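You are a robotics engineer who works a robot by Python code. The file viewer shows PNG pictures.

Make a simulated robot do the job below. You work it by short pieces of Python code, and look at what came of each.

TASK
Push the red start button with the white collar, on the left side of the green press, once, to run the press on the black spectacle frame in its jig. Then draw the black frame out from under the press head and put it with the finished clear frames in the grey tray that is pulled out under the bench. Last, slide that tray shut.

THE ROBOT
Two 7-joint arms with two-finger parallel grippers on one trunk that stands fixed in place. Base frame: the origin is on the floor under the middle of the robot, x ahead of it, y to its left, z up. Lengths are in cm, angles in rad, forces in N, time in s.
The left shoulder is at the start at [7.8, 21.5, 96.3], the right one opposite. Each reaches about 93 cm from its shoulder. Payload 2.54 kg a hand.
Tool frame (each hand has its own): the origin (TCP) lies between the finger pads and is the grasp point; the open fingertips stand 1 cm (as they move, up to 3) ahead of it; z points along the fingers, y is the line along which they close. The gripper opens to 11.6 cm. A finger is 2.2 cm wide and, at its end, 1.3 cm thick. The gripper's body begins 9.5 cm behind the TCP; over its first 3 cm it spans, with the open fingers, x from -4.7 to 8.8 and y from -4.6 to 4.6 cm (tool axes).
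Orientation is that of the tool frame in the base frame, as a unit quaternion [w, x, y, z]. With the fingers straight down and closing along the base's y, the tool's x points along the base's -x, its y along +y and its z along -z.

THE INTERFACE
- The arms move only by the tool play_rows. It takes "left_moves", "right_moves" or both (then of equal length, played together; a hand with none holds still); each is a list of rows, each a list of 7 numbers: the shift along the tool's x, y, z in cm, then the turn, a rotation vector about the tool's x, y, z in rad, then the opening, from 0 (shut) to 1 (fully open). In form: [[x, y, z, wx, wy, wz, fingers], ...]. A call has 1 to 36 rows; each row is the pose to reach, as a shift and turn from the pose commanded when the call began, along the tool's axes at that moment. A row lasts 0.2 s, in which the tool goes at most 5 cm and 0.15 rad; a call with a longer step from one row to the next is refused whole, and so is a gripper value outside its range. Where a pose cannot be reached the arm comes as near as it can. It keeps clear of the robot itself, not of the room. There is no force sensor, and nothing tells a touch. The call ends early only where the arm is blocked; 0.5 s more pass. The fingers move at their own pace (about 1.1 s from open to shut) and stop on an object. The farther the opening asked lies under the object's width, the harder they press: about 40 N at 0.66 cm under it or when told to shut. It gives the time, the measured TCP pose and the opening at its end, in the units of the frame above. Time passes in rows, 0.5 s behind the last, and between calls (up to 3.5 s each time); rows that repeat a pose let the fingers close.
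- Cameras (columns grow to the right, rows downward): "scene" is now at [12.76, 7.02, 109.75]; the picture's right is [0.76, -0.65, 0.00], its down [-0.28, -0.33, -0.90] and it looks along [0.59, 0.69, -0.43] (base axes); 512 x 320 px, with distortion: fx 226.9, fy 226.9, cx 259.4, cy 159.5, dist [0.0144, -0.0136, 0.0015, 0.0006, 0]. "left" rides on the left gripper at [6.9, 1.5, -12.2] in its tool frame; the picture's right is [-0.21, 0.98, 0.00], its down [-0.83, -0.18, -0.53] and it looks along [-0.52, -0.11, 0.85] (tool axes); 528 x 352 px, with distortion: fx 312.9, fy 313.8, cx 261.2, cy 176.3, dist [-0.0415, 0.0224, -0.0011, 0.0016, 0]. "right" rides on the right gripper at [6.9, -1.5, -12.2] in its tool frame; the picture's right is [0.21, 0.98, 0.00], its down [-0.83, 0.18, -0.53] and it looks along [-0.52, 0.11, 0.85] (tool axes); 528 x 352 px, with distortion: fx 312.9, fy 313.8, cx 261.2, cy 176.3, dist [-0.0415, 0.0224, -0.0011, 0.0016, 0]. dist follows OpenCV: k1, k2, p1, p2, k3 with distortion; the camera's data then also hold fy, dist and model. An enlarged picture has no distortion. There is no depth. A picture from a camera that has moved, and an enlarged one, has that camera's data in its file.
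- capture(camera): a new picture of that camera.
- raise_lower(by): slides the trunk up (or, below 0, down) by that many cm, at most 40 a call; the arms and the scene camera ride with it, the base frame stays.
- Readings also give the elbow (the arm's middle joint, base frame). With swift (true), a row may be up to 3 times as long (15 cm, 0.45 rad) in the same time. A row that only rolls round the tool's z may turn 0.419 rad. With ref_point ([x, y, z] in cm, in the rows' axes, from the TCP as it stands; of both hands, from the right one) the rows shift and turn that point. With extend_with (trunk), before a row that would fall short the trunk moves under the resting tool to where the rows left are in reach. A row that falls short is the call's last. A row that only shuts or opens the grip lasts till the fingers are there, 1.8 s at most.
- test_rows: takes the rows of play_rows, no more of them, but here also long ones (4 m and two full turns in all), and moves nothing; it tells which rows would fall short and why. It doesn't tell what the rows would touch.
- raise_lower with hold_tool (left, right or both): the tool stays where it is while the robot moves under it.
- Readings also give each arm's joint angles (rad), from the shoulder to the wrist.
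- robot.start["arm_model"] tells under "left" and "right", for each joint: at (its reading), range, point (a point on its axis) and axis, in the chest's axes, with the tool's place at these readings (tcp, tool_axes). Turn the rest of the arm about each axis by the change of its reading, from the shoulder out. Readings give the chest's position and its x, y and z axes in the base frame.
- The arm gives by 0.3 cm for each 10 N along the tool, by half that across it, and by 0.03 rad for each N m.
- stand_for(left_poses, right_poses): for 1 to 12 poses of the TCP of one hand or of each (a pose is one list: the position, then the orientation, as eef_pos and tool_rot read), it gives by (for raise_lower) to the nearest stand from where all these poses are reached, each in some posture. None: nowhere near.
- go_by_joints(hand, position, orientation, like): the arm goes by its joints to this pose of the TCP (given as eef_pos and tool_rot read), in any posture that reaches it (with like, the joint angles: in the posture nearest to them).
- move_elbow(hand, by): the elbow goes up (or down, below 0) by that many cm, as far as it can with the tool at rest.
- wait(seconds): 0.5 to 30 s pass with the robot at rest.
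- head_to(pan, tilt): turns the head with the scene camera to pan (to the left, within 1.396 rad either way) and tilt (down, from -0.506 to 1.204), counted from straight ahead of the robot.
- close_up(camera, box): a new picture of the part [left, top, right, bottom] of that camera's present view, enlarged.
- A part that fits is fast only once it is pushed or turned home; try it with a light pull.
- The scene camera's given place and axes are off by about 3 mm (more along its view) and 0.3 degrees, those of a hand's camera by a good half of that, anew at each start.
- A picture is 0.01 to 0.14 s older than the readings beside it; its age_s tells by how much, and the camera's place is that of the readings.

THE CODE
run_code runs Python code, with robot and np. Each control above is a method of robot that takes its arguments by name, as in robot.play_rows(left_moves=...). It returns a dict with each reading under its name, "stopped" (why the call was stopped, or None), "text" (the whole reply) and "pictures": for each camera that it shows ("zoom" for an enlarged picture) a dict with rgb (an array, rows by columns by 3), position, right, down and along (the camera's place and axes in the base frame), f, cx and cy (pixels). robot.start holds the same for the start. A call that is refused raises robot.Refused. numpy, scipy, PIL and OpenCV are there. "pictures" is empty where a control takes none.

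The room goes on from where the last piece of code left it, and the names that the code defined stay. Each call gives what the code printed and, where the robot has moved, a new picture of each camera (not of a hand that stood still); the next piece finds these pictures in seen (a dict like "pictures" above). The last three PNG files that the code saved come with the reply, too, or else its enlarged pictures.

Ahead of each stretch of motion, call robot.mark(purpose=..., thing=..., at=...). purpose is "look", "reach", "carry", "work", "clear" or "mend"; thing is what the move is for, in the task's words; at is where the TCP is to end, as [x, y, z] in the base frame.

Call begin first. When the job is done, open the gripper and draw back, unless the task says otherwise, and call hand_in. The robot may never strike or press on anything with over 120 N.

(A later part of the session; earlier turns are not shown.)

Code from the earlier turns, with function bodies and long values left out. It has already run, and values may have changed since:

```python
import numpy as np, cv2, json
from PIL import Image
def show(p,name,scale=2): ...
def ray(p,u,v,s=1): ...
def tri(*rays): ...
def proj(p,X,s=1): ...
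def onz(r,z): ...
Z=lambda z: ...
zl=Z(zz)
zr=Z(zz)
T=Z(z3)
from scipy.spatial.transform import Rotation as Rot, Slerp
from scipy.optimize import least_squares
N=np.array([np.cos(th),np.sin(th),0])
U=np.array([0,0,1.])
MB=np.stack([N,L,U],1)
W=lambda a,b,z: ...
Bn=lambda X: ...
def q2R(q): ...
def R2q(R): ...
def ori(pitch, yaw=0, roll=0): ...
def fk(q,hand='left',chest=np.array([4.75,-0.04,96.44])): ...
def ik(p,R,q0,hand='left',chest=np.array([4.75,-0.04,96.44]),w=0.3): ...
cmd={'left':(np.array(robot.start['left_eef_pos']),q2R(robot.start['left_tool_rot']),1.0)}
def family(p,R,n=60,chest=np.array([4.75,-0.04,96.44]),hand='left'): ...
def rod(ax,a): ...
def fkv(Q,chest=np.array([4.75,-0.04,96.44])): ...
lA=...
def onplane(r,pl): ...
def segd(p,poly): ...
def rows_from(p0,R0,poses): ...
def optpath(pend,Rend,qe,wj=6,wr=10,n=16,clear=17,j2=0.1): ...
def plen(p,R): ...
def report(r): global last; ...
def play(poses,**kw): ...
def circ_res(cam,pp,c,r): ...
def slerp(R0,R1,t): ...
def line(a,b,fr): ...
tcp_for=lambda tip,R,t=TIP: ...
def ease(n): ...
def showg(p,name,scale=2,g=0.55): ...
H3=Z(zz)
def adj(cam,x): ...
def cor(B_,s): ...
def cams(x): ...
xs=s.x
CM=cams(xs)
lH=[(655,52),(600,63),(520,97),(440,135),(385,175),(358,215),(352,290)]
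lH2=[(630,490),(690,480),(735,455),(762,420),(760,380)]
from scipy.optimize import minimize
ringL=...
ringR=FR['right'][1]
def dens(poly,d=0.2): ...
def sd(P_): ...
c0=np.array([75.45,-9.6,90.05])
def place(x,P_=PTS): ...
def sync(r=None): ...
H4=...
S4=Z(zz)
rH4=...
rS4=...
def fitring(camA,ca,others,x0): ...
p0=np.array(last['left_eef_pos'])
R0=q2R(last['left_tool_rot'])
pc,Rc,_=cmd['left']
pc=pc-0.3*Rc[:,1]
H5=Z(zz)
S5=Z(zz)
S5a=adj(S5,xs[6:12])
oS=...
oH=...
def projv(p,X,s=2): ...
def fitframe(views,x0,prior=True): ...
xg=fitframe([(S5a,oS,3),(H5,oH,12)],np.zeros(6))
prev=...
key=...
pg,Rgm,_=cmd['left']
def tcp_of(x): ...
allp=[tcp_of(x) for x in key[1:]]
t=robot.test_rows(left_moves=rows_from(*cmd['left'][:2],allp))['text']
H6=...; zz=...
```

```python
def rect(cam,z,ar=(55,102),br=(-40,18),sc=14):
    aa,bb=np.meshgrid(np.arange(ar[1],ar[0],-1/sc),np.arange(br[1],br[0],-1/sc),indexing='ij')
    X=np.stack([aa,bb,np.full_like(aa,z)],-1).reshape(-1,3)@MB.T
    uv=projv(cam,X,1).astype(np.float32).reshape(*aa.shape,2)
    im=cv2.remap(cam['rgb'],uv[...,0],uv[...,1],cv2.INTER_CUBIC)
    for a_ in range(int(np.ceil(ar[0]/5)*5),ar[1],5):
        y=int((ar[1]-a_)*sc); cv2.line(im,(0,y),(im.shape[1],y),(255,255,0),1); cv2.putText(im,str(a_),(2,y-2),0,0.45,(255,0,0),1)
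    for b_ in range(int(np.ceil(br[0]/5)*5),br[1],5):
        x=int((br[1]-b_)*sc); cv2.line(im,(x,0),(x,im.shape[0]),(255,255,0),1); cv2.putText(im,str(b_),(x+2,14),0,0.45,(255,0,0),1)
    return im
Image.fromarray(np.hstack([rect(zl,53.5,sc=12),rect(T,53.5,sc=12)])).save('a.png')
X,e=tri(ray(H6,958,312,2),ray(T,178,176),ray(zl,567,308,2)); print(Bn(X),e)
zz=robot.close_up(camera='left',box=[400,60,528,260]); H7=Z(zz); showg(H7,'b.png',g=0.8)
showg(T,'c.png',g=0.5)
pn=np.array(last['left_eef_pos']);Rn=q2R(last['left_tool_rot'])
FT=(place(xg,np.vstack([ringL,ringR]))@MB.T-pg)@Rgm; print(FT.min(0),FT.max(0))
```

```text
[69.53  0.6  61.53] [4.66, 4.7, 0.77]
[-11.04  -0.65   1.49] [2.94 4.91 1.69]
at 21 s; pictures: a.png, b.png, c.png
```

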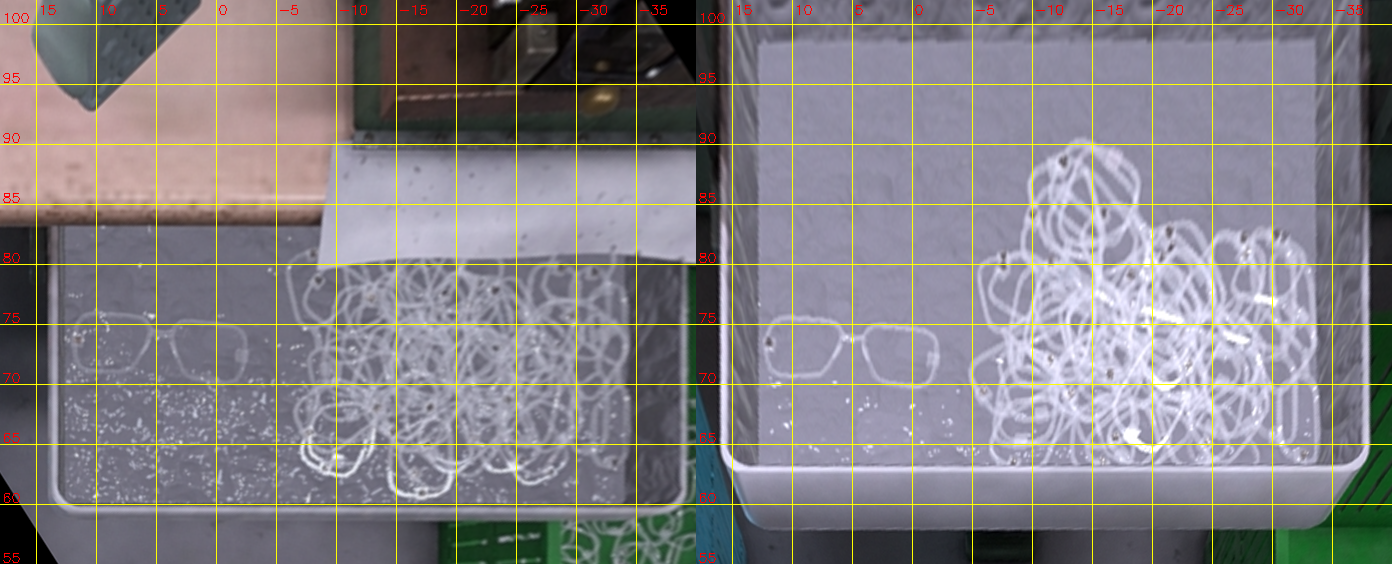

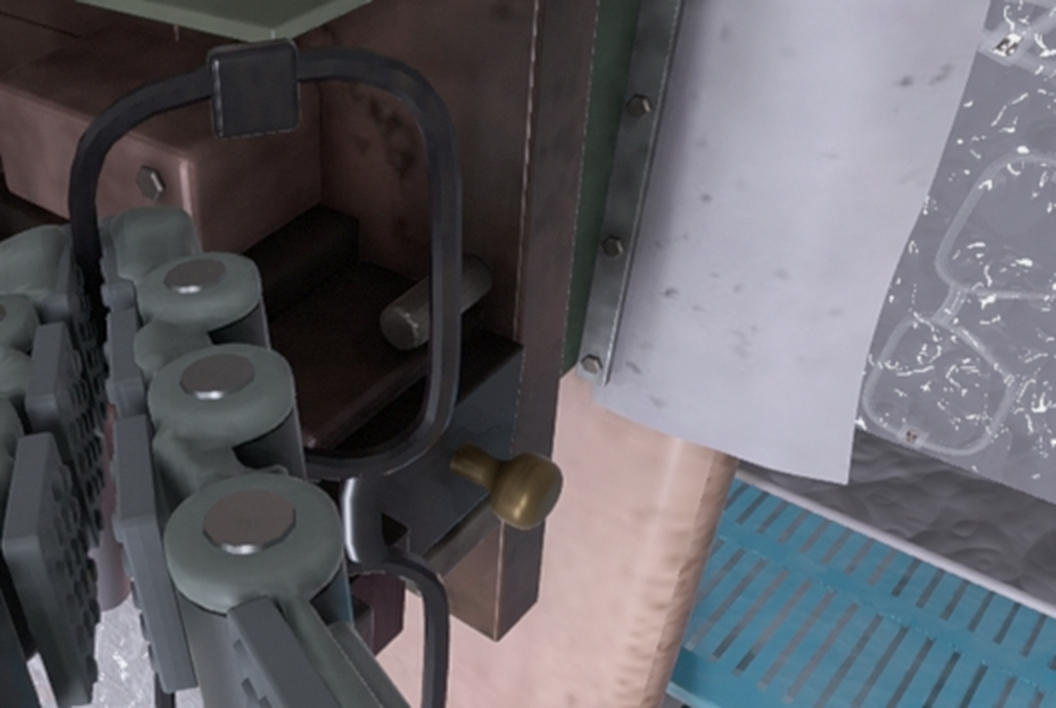

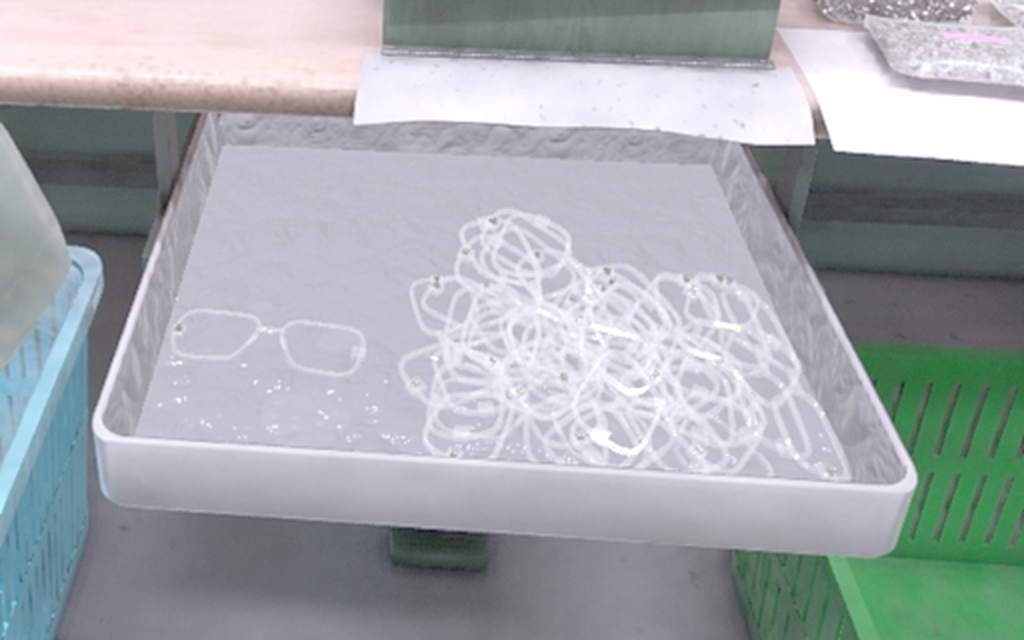

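```python
X,e=tri(ray(H7,911,436,2),ray(T,89,164),ray(zl,687,171,2)); print('clear hinge',Bn(X),e)
from scipy.spatial.transform import RotationSpline
def spline(keys,n,w=None,easeend=True,easestart=True):
    P_=np.array([k[0] for k in keys]); Rs=Rot.from_matrix(np.array([k[1] for k in keys])); G=[k[2] for k in keys]
    d=[max(np.linalg.norm(P_[i+1]-P_[i])/4.5,(Rs[i].inv()*Rs[i+1]).magnitude()/0.13,0.3) for i in range(len(keys)-1)]
    if w is not None: d=np.array(d)*w
    s_=np.r_[0,np.cumsum(d)]
    from scipy.interpolate import PchipInterpolator as PC
    cp=PC(s_,P_@MB); rv=PC(s_,(Rs[0].inv()*Rs).as_rotvec())
    ww=np.ones(n)
    if easestart: ww[:2]=[0.45,0.8]
    if easeend: ww[-3:]=[0.8,0.55,0.25]
    u=np.cumsum(ww)/ww.sum()*s_[-1]
    return [(MB@cp(x),Rs[0].as_matrix()@Rot.from_rotvec(rv(x)).as_matrix(),float(np.interp(x,s_,G))) for x in u]
def steps(poses):
    a=[cmd['left']]+list(poses)
    return round(max(np.linalg.norm(a[i+1][0]-a[i][0]) for i in range(len(poses))),2),round(max(Rot.from_matrix(a[i][1].T@a[i+1][1]).magnitude() for i in range(len(poses))),3)
sync()
def test(poses):
    try: return robot.test_rows(left_moves=rows_from(*cmd['left'][:2],poses))['text'][:260]
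    except robot.Refused as e: return 'refused '+str(e)
for pit in (75,68):
    Rt=ori(pit,0,-90); put=(W(67.6,-0.3,55.5 if pit==75 else 55.9)-Rt[:,2]*1.6,Rt,0.)
    keys=[cmd['left'],allp[6],allp[7],allp[8],(W(67,-15,92),ori(40,9,-90),0),(W(65,-6,76),ori(56,3,-90),0),(put[0]-Rt[:,2]*6,Rt,0),put]
    poses=spline(keys,20,w=[2.5,2,1.5,1,1,1,1.5]); print(pit,steps(poses),test(poses))
    for b_ in (-8,-3,2):
      for pp in (35,45):
        tail=[(put[0]-Rt[:,2]*6,Rt,0),(W(56,b_,64),ori(55,0,-90),0),(W(54,b_,58),ori(pp,0,-90),0),(W(78,b_,58),ori(pp,0,-90),0)]
        print('   ',b_,pp,test(poses+tail))
```

```text
clear hinge [73.44 11.74 53.69] [0.06, 0.21, 0.26]
75 (np.float64(3.56), 0.099) every row is in reach
    -8 35 left hand would fall short: row 22, 23, 24 (row 22: the arm would meet the robot's body; short by 6.5 cm and 0.192 rad; another posture of the arm reaches the last pose; with extend_with the robot looks for a place from which the rows are in reach)
    -8 45 left hand would fall short: row 22, 23, 24 (row 22: the arm would meet the robot's body; short by 6.5 cm and 0.192 rad; another posture of the arm reaches the last pose; with extend_with the robot looks for a place from which the rows are in reach)
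    -3 35 left hand would fall short: row 22, 23, 24 (row 22: the arm would meet the robot's body; short by 5.0 cm and 0.175 rad; another posture of the arm reaches the last pose; with extend_with the robot looks for a place from which the rows are in reach)
    -3 45 left hand would fall short: row 22, 23, 24 (row 22: the arm would meet the robot's body; short by 5.0 cm and 0.175 rad; another posture of the arm reaches the last pose; with extend_with the robot looks for a place from which the rows are in reach)
    2 35 left hand would fall short: row 22, 23, 24 (row 22: the arm would meet the robot's body; short by 4.6 cm and 0.175 rad; another posture of the arm reaches the last pose; with extend_with the robot looks for a place from which the rows are in reach)
    2 45 left hand would fall short: row 22, 23, 24 (row 22: the arm would meet the robot's body; short by 4.6 cm and 0.175 rad; another posture of the arm reaches the last pose; with extend_with the robot looks for a place from which the rows are in reach)
68 (np.float64(3.57), 0.069) every row is in reach
    -8 35 every row is in reach
    -8 45 every row is in reach
    -3 35 left hand would fall short: row 22, 23, 24 (row 22: the arm would meet the robot's body; short by 5.9 cm and 0.157 rad; another posture of the arm reaches the last pose; with extend_with the robot looks for a place from which the rows are in reach)
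    -3 45 left hand would fall short: row 22, 23, 24 (row 22: the arm would meet the robot's body; short by 5.9 cm and 0.157 rad; another posture of the arm reaches the last pose; with extend_with the robot looks for a place from which the rows are in reach)
    2 35 left hand would fall short: row 22, 23, 24 (row 22: the arm would meet the robot's body; short by 5.5 cm and 0.14 rad; another posture of the arm reaches the last pose; with extend_with the robot looks for a place from which the rows are in reach)
    2 45 left hand would fall short: row 22, 23, 24 (row 22: the arm would meet the robot's body; short by 5.5 cm and 0.14 rad; another posture of the arm reaches the last pose; with extend_with the robot looks for a place from which the rows are in reach)
at 21 s; pictures: scene
```

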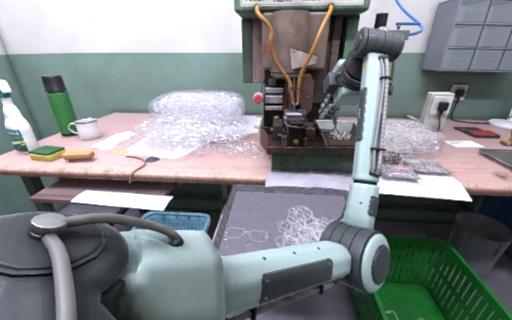

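```python
Rt=ori(70,0,-90); put=(W(67.9,-0.3,55.85)-Rt[:,2]*1.6,Rt,0.)
keys=[cmd['left'],allp[6],allp[7],allp[8],(W(67.3,-15,92),ori(40,9,-90),0),(W(65.8,-6,76),ori(56,3,-90),0),(put[0]+U*6.5-N*0.6,ori(68,0,-90),0),put]
poses=spline(keys,20,w=[2.5,2,1.5,1,1,1,1.5]); t=test(poses); print(steps(poses),t)
# clearance of the frame from the horn on the first rows
PT=(place(xg)@MB.T-pg)@Rgm
seq=[cmd['left']]+poses[:6]
print([round(float(min(sd((PT@R_.T+p_)@MB).min() for p_,R_,_ in line(a_,b_,[.25,.5,.75,1]))),2) for a_,b_ in zip(seq[:-1],seq[1:])])
F_=(PT@put[1].T+put[0])@MB; print(F_.min(0),F_.max(0))
if t.startswith('every'):
    robot.mark(purpose='carry',thing='black spectacle frame',at=[float(x) for x in put[0]])
    r=play(poses)
    zz=robot.close_up(camera='scene',box=[195,190,315,285]); S8=Z(zz); showg(S8,'b.png',g=0.8)
    zz=robot.close_up(camera='left',box=[160,40,460,330]); H8=Z(zz); showg(H8,'a.png',g=0.8)
```

```text
(np.float64(3.55), 0.069) every row is in reach
[0.44, 0.46, 0.68, 1.92, 3.4, 5.28]
[63.32 -3.24 54.09] [68.49 10.99 56.1 ]
t 25.4 stopped None tcp(bench) [67.31 -0.12 57.4 ] err [-0.04  0.18  0.05] rot err [0.002, -0.004, 0.001] w 0.41
q [0.449, -0.188, 0.831, 1.904, -0.44, -1.689, 1.389] elbow [24.05, 16.39, 65.57] chest [4.87, -0.07, 96.33]
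at 25 s; pictures: scene, left, b.png, a.png
```

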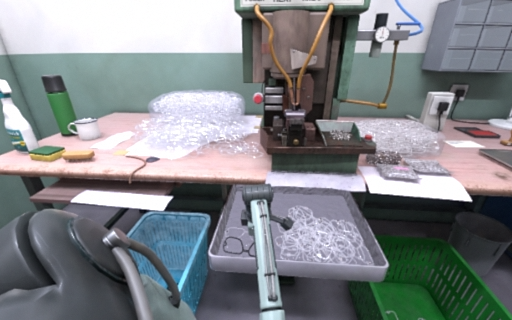

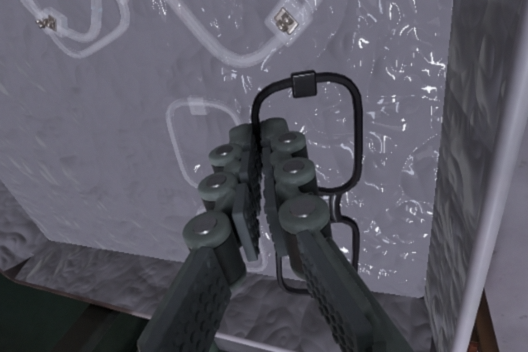

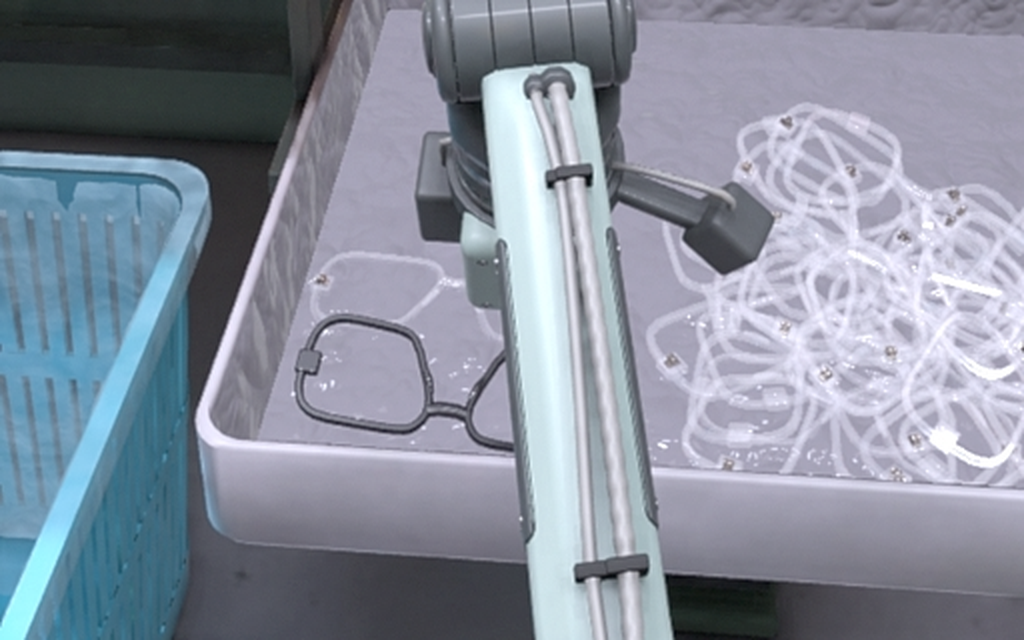

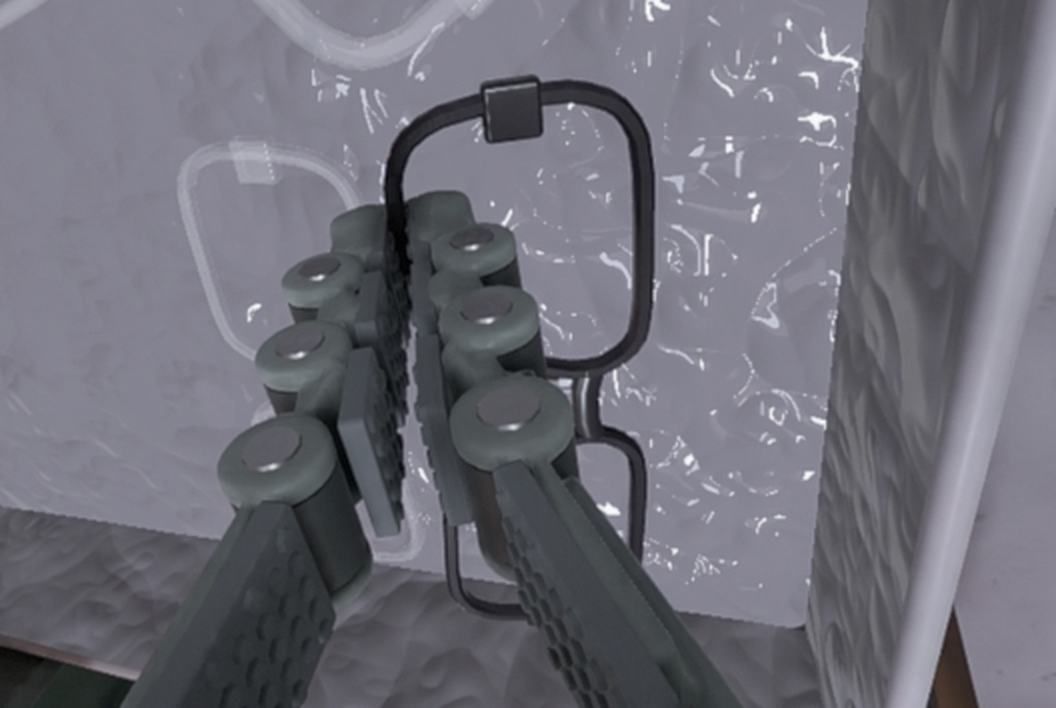

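```python
X,e=tri(ray(H8,254,162,2),ray(T,178,176),ray(zr,728,299,2)); print('clear hinge',Bn(X),e)
X,e=tri(ray(H8,254,162,2),ray(zr,728,299,2)); print('clear hinge',Bn(X),e)
print('floor corner',Bn(onz(ray(H8,803,627,2),53.4)))
sync(); p0,R0,_=cmd['left']
TIP=2.75
def tippose(a,b,z,pit,yaw=0,g=0.):
    R=ori(pit,yaw,-90); return (W(a,b,z)-R[:,2]*TIP,R,g)
print('tip now',Bn(p0+R0[:,2]*TIP))
for b_ in (-10,-6):
  for pp,yw in ((60,0),(52,0),(55,-12),(55,12)):
    keys=[(p0,R0,.16),(p0+U*4.0-N*0.6,R0,.16),tippose(63,b_*0.4,62,(70+pp)/2,yw/2,.08),tippose(57.2,b_*0.85,61,pp,yw),tippose(56.3,b_,55.9,pp,yw)]
    poses=spline(keys,10)
    print(b_,pp,yw,test(poses+[tippose(66,b_,56,50,yw),tippose(82,b_,56,38,yw)])[:140])
```

```text
clear hinge [72.92 -1.57 52.64] [0.06, 0.01, 0.05]
clear hinge [72.93 -1.57 52.65] [0.06, 0.06]
floor corner [59.88 12.92 53.4 ]
tip now [68.25 -0.11 54.82]
-10 60 0 every row is in reach
-10 52 0 every row is in reach
-10 55 -12 every row is in reach
-10 55 12 every row is in reach
-6 60 0 every row is in reach
-6 52 0 every row is in reach
-6 55 -12 every row is in reach
-6 55 12 every row is in reach
at 25 s; pictures: scene
```

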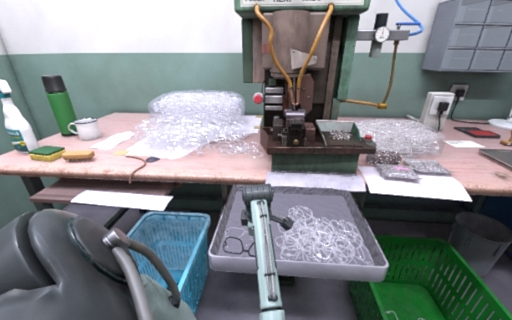

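```python
X,e=tri(ray(H8,805,627,2),ray(zr,884,100,2)); print('corner',Bn(X),e)
X,e=tri(ray(H8,254,162,2),ray(zl,567,308,2),ray(T,178,176),ray(zr,728,299,2)); print('hinge',Bn(X),e)
X,e=tri(ray(seen['left'] if 'left' in seen else last['pictures']['left'],48,242),ray(T,110,73)); print('back corner',Bn(X),e)
# size check: the clear rim has the black rim's shape (5.3 x 6.2 on the centre line)
for z_ in (52.6,53.0,53.5):
    print(z_,np.array([Bn(onz(ray(H8,*u,2),z_)) for u in [(236,141),(270,143),(275,183),(240,182),(187,190),(215,310),(345,185)]])[:,:2].round(2).tolist())
print(np.array([Bn(onz(ray(zl,*u,2),53.3)) for u in [(567,308),(585,321),(555,285)]]))
```

```text
corner [60.46 11.46 55.17] [0.74, 0.74]
hinge [72.25 -1.84 53.52] [0.11, 0.24, 0.28, 0.05]
back corner [98.58 12.82 53.63] [0.42, 0.42]
52.6 [[73.35, -2.13], [72.38, -1.99], [72.62, -0.93], [73.67, -1.03], [75.45, -0.92], [76.19, 2.97], [70.64, -0.74]]
53.0 [[73.05, -2.26], [72.11, -2.12], [72.34, -1.09], [73.36, -1.19], [75.1, -1.08], [75.82, 2.71], [70.41, -0.9]]
53.5 [[72.68, -2.42], [71.76, -2.29], [71.99, -1.29], [72.98, -1.39], [74.66, -1.29], [75.36, 2.38], [70.12, -1.11]]
[[72.39 -2.14 53.3 ]
 [74.28 -2.25 53.3 ]
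 [70.45 -1.08 53.3 ]]
at 25 s; pictures: none, as the robot has not moved
```

```python
pd=p0-U*0.4
robot.mark(purpose='carry',thing='black spectacle frame',at=[float(x) for x in pd])
r=play([(pd,R0,0.),(pd,R0,0.16)])
zz=robot.close_up(camera='left',box=[160,40,460,330]); H9=Z(zz); showg(H9,'a.png',g=0.8)
zz=robot.close_up(camera='scene',box=[195,190,315,285]); showg(Z(zz),'b.png',g=0.8)
```

```text
t 26.3 stopped None tcp(bench) [67.34 -0.05 56.82] err [ 0.03  0.07 -0.18] rot err [0.002, -0.001, 0.0] w 1.86
q [0.442, -0.192, 0.834, 1.902, -0.436, -1.679, 1.391] elbow [23.95, 16.51, 65.58] chest [4.87, -0.07, 96.33]
at 26 s; pictures: scene, left, a.png, b.png
```

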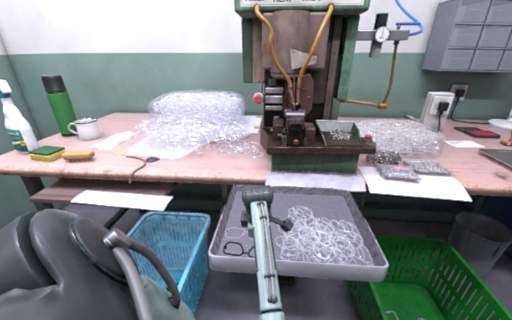

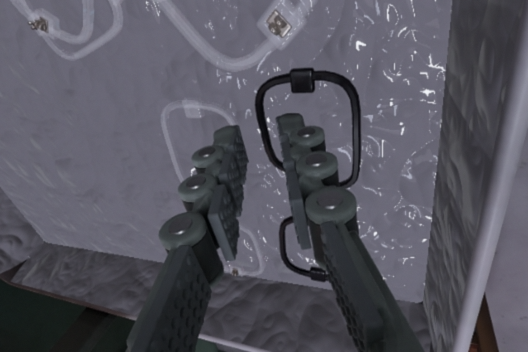

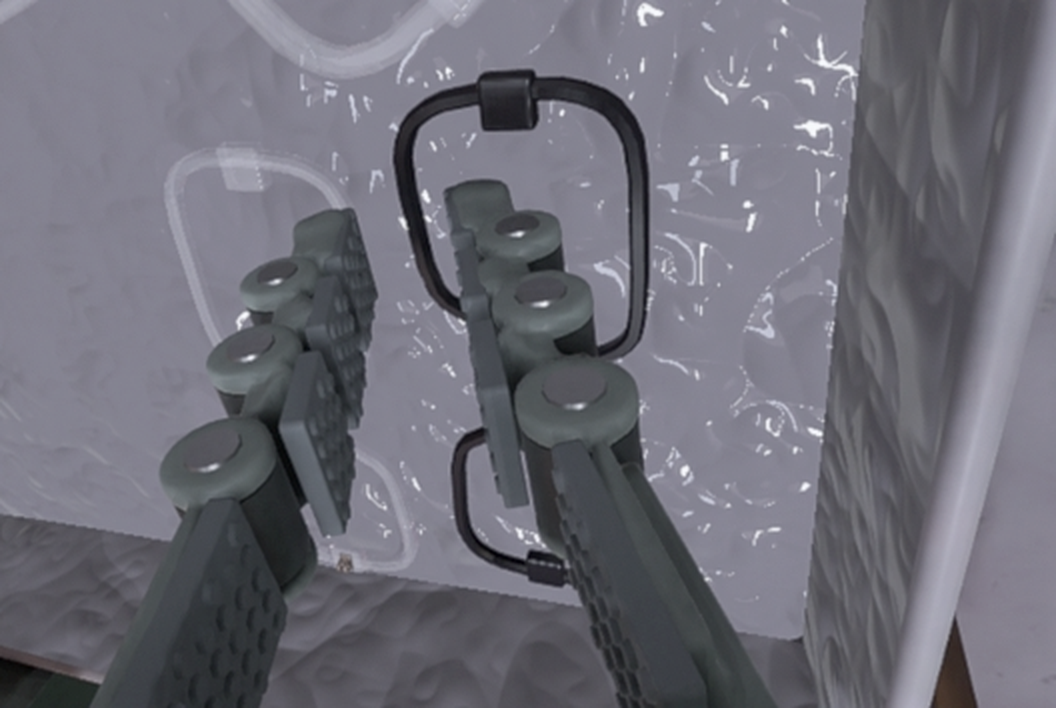

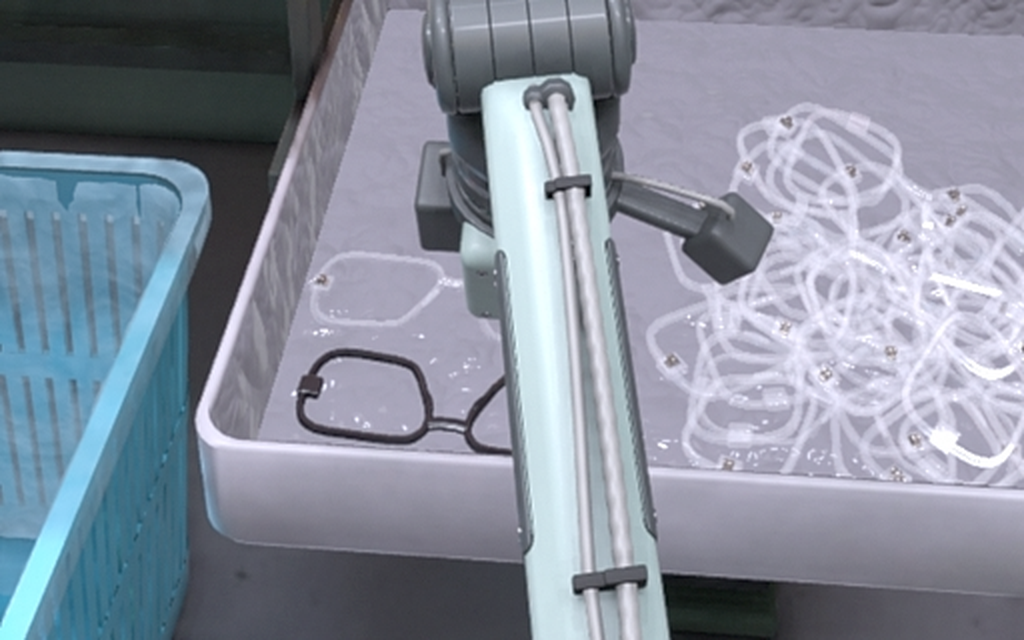

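```python
sync(); p0,R0,_=cmd['left']
b_=-9.5
keys=[(p0,R0,.16),(p0+U*4.2-N*0.7,R0,.16),tippose(63,b_*0.4,62,63,0,.08),tippose(57.0,b_*0.85,61.3,56),tippose(56.2,b_,55.7,54)]
poses=spline(keys,10,w=[1.3,1,1,1.2]); t=test(poses+[tippose(66,b_,55.9,48),tippose(82,b_,56,38)]); print(steps(poses),t)
print(np.array([Bn(p+R[:,2]*TIP) for p,R,g in poses]))
if t.startswith('every'):
    robot.mark(purpose='reach',thing='grey tray',at=[float(x) for x in poses[-1][0]])
    r=play(poses)
    zz=robot.close_up(camera='scene',box=[190,160,410,300]); S10=Z(zz); showg(S10,'b.png',g=0.5)
    H10=r['pictures']['left']; showg(H10,'a.png',g=0.6)
```

```text
(np.float64(4.04), 0.073) every row is in reach
[[68.22 -0.04 55.57]
 [67.82 -0.04 57.68]
 [66.59 -0.7  59.94]
 [63.97 -3.01 61.79]
 [61.09 -5.14 61.97]
 [57.93 -7.26 61.63]
 [56.72 -8.51 60.75]
 [56.34 -9.18 58.65]
 [56.21 -9.45 56.67]
 [56.2  -9.5  55.7 ]]
t 29.1 stopped None tcp(bench) [54.72 -9.29 58.09] err [0.14 0.21 0.17] rot err [-0.004, -0.002, 0.002] w 0.02
q [-0.124, -0.086, 0.075, 2.239, -0.452, -1.59, 2.121] elbow [5.52, 18.78, 61.38] chest [4.87, -0.07, 96.34]
Traceback (most recent call last):
  File "code34", line 11, in <module>
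    H10=r['pictures']['left']; showg(H10,'a.png',g=0.6)
        ~~~~~~~~~~~~~^^^^^^^^
KeyError: 'left'
at 29 s; pictures: scene, left, b.png
```

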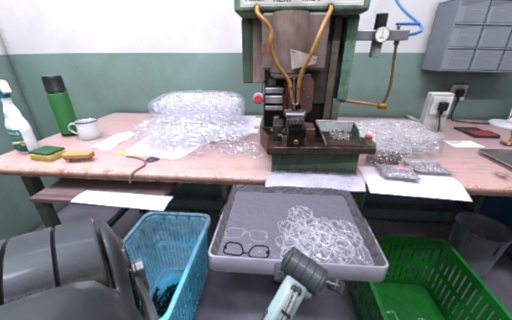

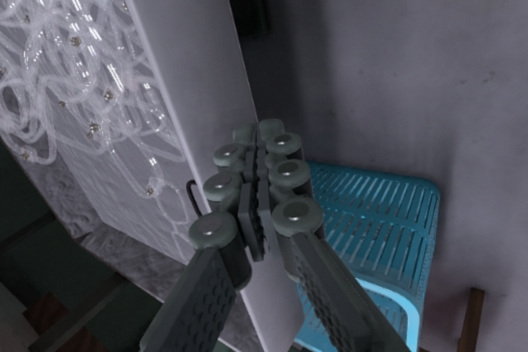

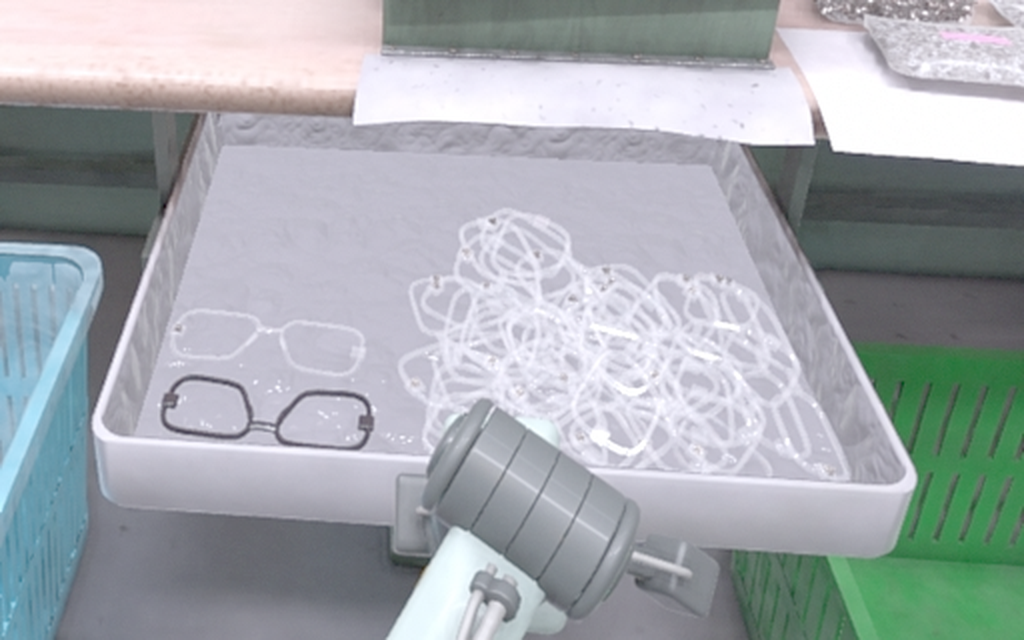

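```python
zz=robot.close_up(camera='scene',box=[195,175,255,235]); RL=Z(zz); showg(RL,'a.png',g=0.45)
zz=robot.close_up(camera='scene',box=[330,180,400,240]); RR=Z(zz); showg(RR,'b.png',g=0.45)
zz=robot.close_up(camera='left',box=[0,150,300,352]); HL=Z(zz); showg(HL,'c.png',g=0.45)
def onb(r,b):
    o,d=Bn(r[0]),Bn(r[1]); return o+d*(b-o[1])/d[1]
for b in (14,15,16): print(b,onb(ray(S10,143,258,2),b),onb(ray(S10,162,200,2),b))
print('bench edge',Bn(onz(ray(zl,800,215,2),73.5)),Bn(onz(ray(zl,640,425,2),73.5)),[Bn(onz(ray(S10,200,108,2),z)) for z in (71,72,73)])
```

```text
14 [73.08 14.   60.35] [79.44 14.   60.82]
15 [76.35 15.   57.62] [83.06 15.   58.12]
16 [79.61 16.   54.89] [86.68 16.   55.41]
bench edge [74.51 14.52 73.5 ] [75.07 -0.87 73.5 ] [array([76.74,  9.95, 71.  ]), array([75.12,  9.59, 72.  ]), array([73.5 ,  9.23, 73.  ])]
at 29 s; pictures: a.png, b.png, c.png
```

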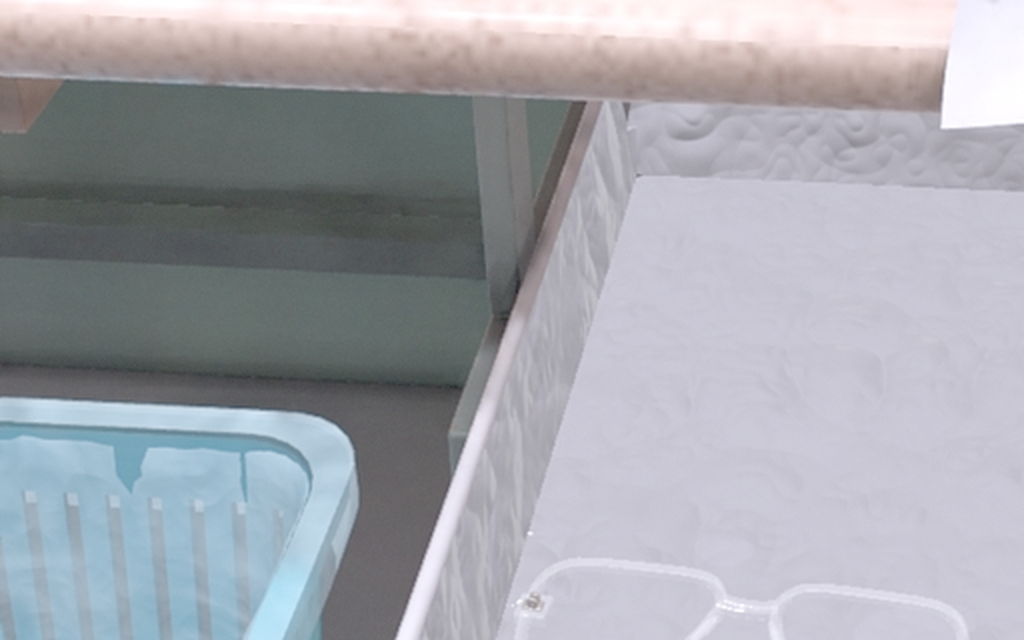

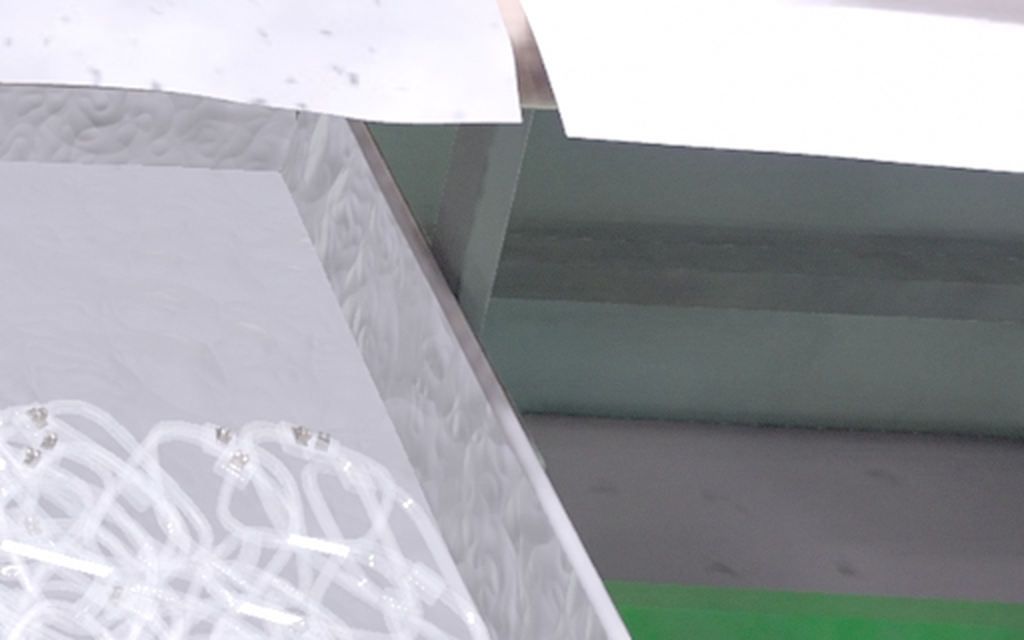

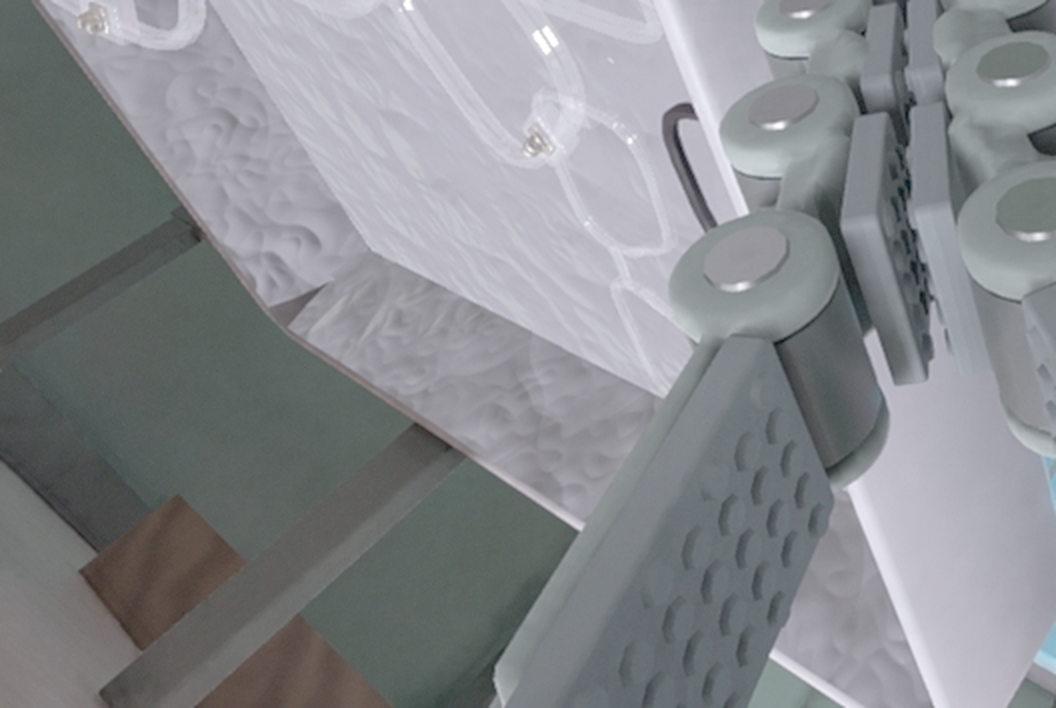

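```python
X,e=tri(ray(HL,415,424,2),ray(RL,520,270,2)); print('front hanger',Bn(X),e)
for b in (14.3,15,15.7):
    print(b,'front hanger',onb(ray(HL,415,424,2),b),onb(ray(HL,462,456,2),b),onb(ray(HL,100,693,2),b),'rear',onb(ray(HL,175,212,2),b),onb(ray(HL,203,238,2),b),onb(ray(HL,0,330,2),b))
    print('   scene: rail end',onb(ray(RL,449,433,2),b),'hanger foot',onb(ray(RL,493,316,2),b),onb(ray(RL,473,98,2),b))
X,e=tri(ray(RL,449,433,2),ray(zl,772,163,2)); print('rail end',Bn(X),e)
print('tray wall top',[Bn(onz(ray(seen['left'],*u),58.6)) for u in((130,0),(190,168),(262,350))])
zz=robot.close_up(camera='left',box=[20,180,100,260]); showg(Z(zz),'a.png',g=0.4)
showg(zl,'b.png',g=0.5)
```

```text
front hanger [85.92 14.03 58.48] [0.98, 0.98]
14.3 front hanger [87.64 14.3  58.79] [83.94 14.3  58.81] [87.6  14.3  71.57] rear [120.29  14.3   56.31] [114.87  14.3   56.77] [118.98  14.3   66.44]
   scene: rail end [73.88 14.3  59.89] hanger foot [80.1  14.3  59.81] [79.88 14.3  68.56]
15 front hanger [88.58 15.   58.59] [84.8  15.   58.62] [88.55 15.   71.67] rear [121.98  15.    56.06] [116.44  15.    56.53] [120.64  15.    66.42]
   scene: rail end [76.16 15.   57.99] hanger foot [82.62 15.   57.91] [82.39 15.   67.  ]
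15.7 front hanger [89.53 15.7  58.4 ] [85.66 15.7  58.43] [89.49 15.7  71.77] rear [123.67  15.7   55.82] [118.01  15.7   56.3 ] [122.3   15.7   66.41]
   scene: rail end [78.44 15.7  56.1 ] hanger foot [85.13 15.7  56.01] [84.9  15.7  65.43]
rail end [77.47 15.45 56.89] [0.04, 0.04]
tray wall top [array([ 59.01, -16.86,  58.6 ]), array([59.41, -8.7 , 58.6 ]), array([59.63, 10.22, 58.6 ])]
at 29 s; pictures: a.png, b.png
```

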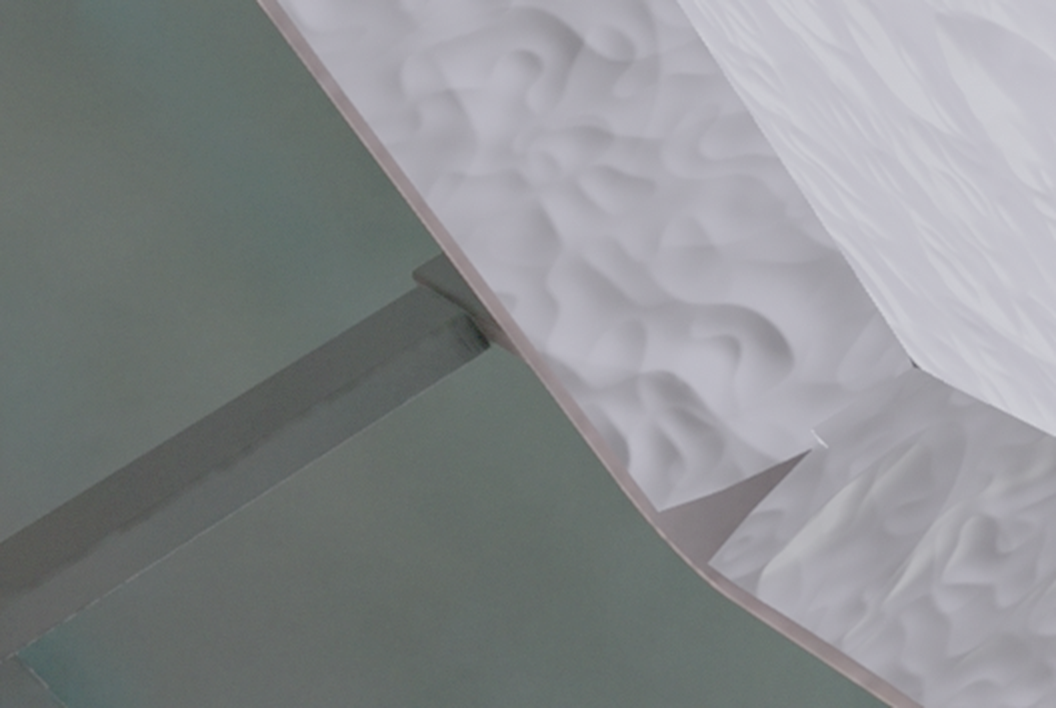

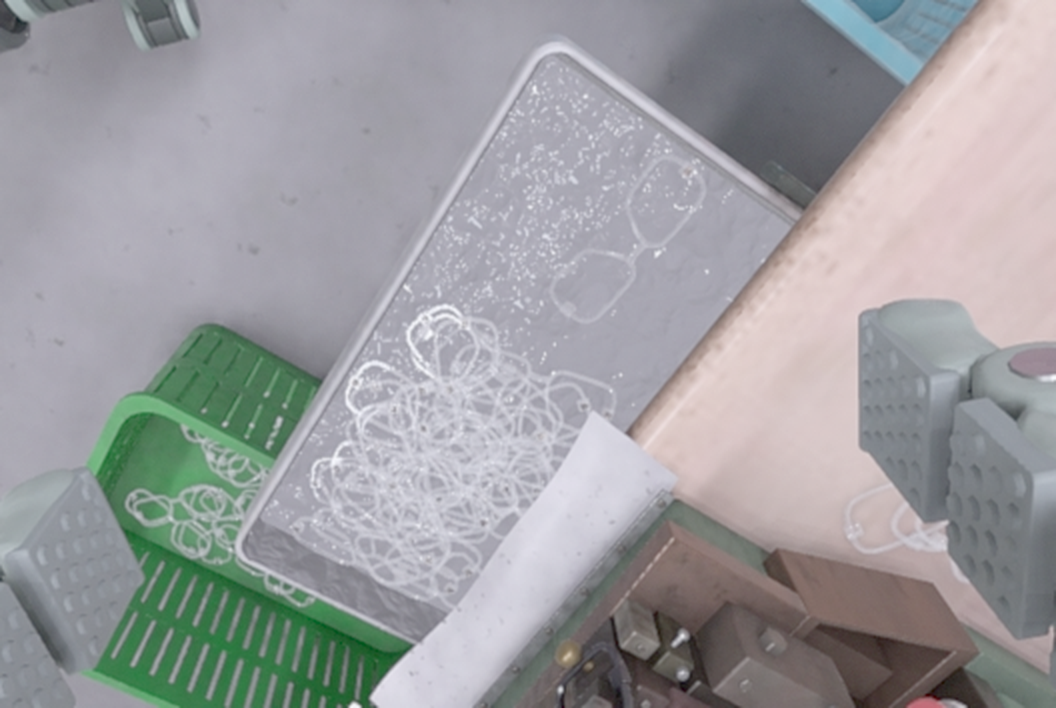

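```python
sync()
b_=-9.5
goal=tippose(75.4,b_,55.8,42)
keys=[cmd['left'],tippose(58.0,b_,55.8,53),goal]
ww=np.array([0.8,1.0,1.1,1.5,2,2.2,2.2,2.2,2,1.7,1.3,0.8,0.4]); fr=np.cumsum(ww)/ww.sum()
a0=Bn(cmd['left'][0]+cmd['left'][1][:,2]*TIP)
poses=[tippose(a0[0]+(75.4-a0[0])*t,a0[1]+(b_-a0[1])*t,a0[2]+(55.8-a0[2])*t,54-12*t) for t in fr]
t=test(poses+[tippose(83,b_,55.8,42)]); print(steps(poses),t)
if t.startswith('every'):
    robot.mark(purpose='work',thing='grey tray',at=[float(x) for x in tippose(77.5,b_,55.8,42)[0]])
    r=play(poses)
    zz=robot.close_up(camera='scene',box=[190,160,410,300]); S11=Z(zz); showg(S11,'b.png',g=0.6)
    print('tip',Bn(np.array(r['left_eef_pos'])+q2R(r['left_tool_rot'])[:,2]*TIP))
```

```text
(np.float64(2.14), 0.024) every row is in reach
t 31.9 stopped None tcp(bench) [72.94 -9.83 57.75] err [-0.41 -0.33  0.11] rot err [-0.003, 0.008, 0.001] w 0.02
q [0.138, 0.12, 0.218, 1.805, -0.347, -1.251, 2.14] elbow [14.39, 26.02, 62.49] chest [4.84, -0.09, 96.34]
tip [74.98 -9.85 55.9 ]
at 32 s; pictures: scene, left, b.png
```

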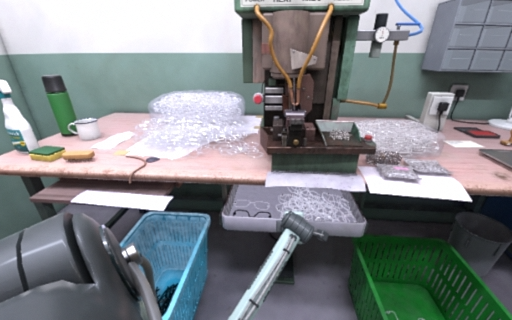

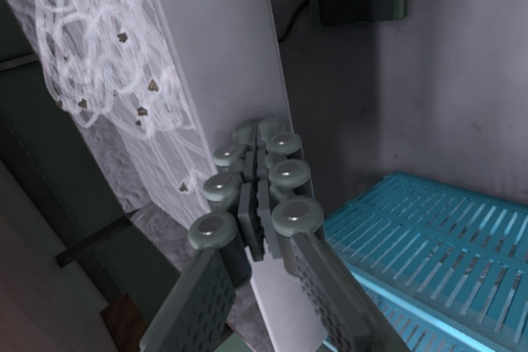

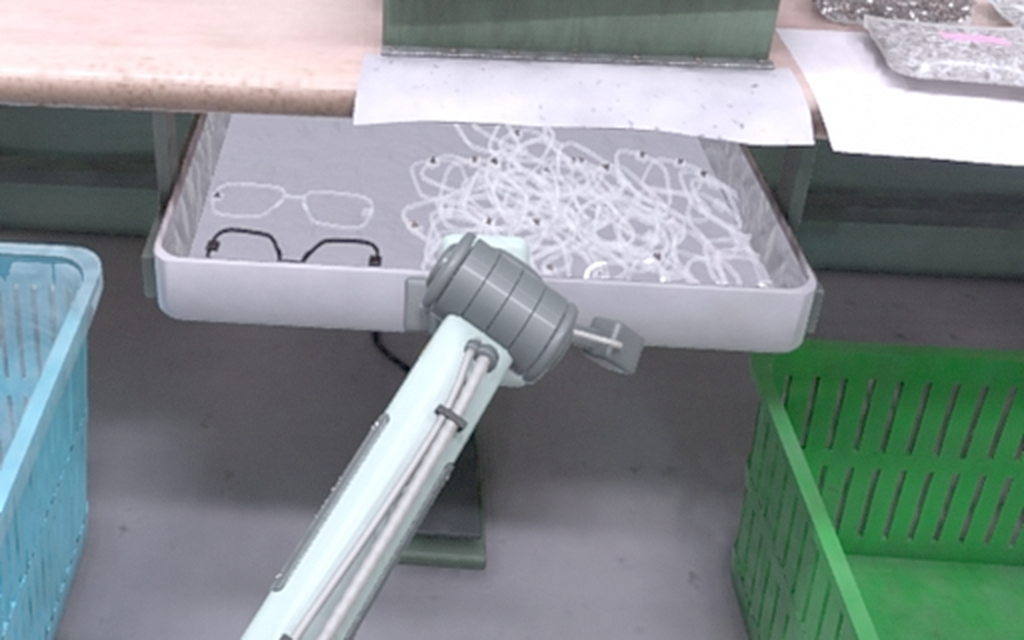

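```python
robot.mark(purpose='work',thing='grey tray',at=[float(x) for x in cmd['left'][0]+N*2.4])
prev=Bn(last['left_eef_pos'])[0]
for i in range(5):
    p_,R_,g_=cmd['left']
    r=play([(p_+N*0.7,R_,0.),(p_+N*1.3,R_,0.)])
    now=Bn(r['left_eef_pos'])[0]; print('advanced',round(now-prev,2))
    if r['stopped'] or now-prev<0.95: break
    prev=now
zz=robot.close_up(camera='scene',box=[190,160,410,300]); S12=Z(zz); showg(S12,'b.png',g=0.6)
```

```text
t 32.5 stopped None tcp(bench) [72.96 -9.83 57.76] err [-1.7  -0.33  0.12] rot err [-0.02, 0.007, -0.002] w 0.02
q [0.152, 0.122, 0.223, 1.796, -0.337, -1.271, 2.131] elbow [14.93, 26.25, 62.43] chest [4.67, -0.13, 96.38]
advanced 0.01
at 33 s; pictures: scene, b.png
```

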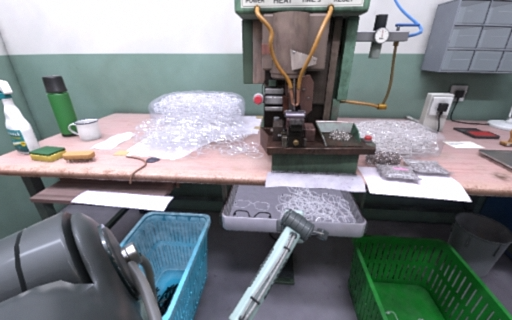

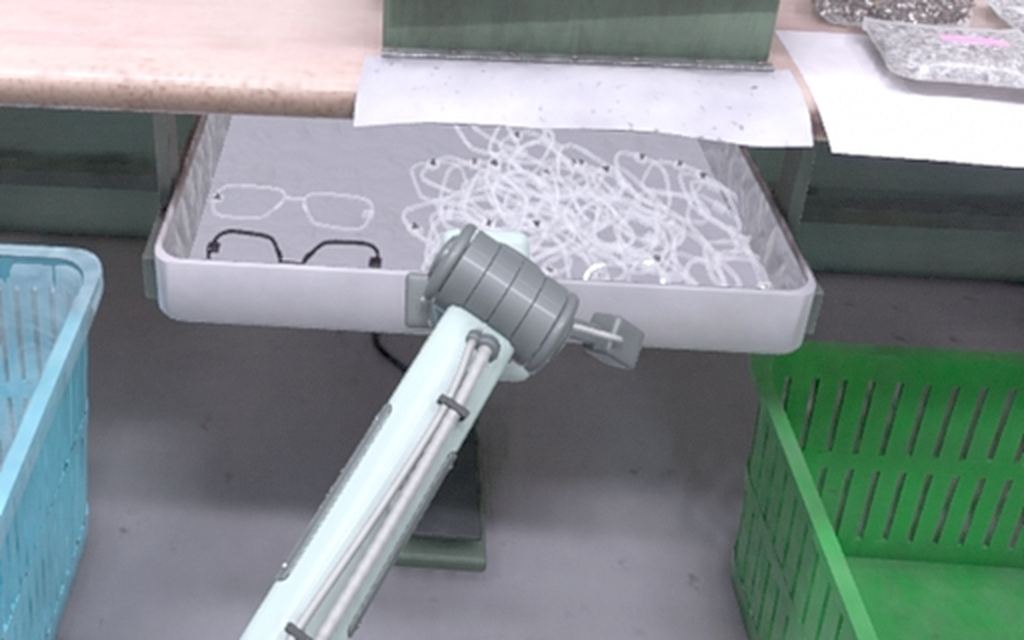

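```python
p_,R_,_=cmd['left']
end=(p_-N*14+U*7,ori(48,0,-90),1.0)
fr=[0.1,0.28,0.5,0.72,0.88,0.97,1.0]; gs=[0,0,0.2,0.5,0.8,1,1]
poses=[(p_-N*14*t+U*7*t**1.6,slerp(R_,end[1],t),float(g)) for t,g in zip(fr,gs)]
t=test(poses); print(steps(poses),t)
if t.startswith('every'):
    robot.mark(purpose='clear',thing='grey tray',at=[float(x) for x in end[0]])
    r=play(poses)
    zz=robot.close_up(camera='scene',box=[190,160,410,300]); S13=Z(zz); showg(S13,'b.png',g=0.6)
    zz=robot.close_up(camera='scene',box=[230,60,390,180]); showg(Z(zz),'a.png',g=0.8)
```

```text
(np.float64(3.58), 0.023) every row is in reach
t 34.4 stopped None tcp(bench) [60.48 -9.88 64.55] err [-0.17 -0.38 -0.09] rot err [0.002, 0.001, 0.003] w 11.6
q [0.051, -0.002, 0.112, 2.225, -0.44, -1.649, 2.061] elbow [11.75, 21.59, 61.28] chest [4.85, -0.04, 96.47]
at 34 s; pictures: scene, left, b.png, a.png
```

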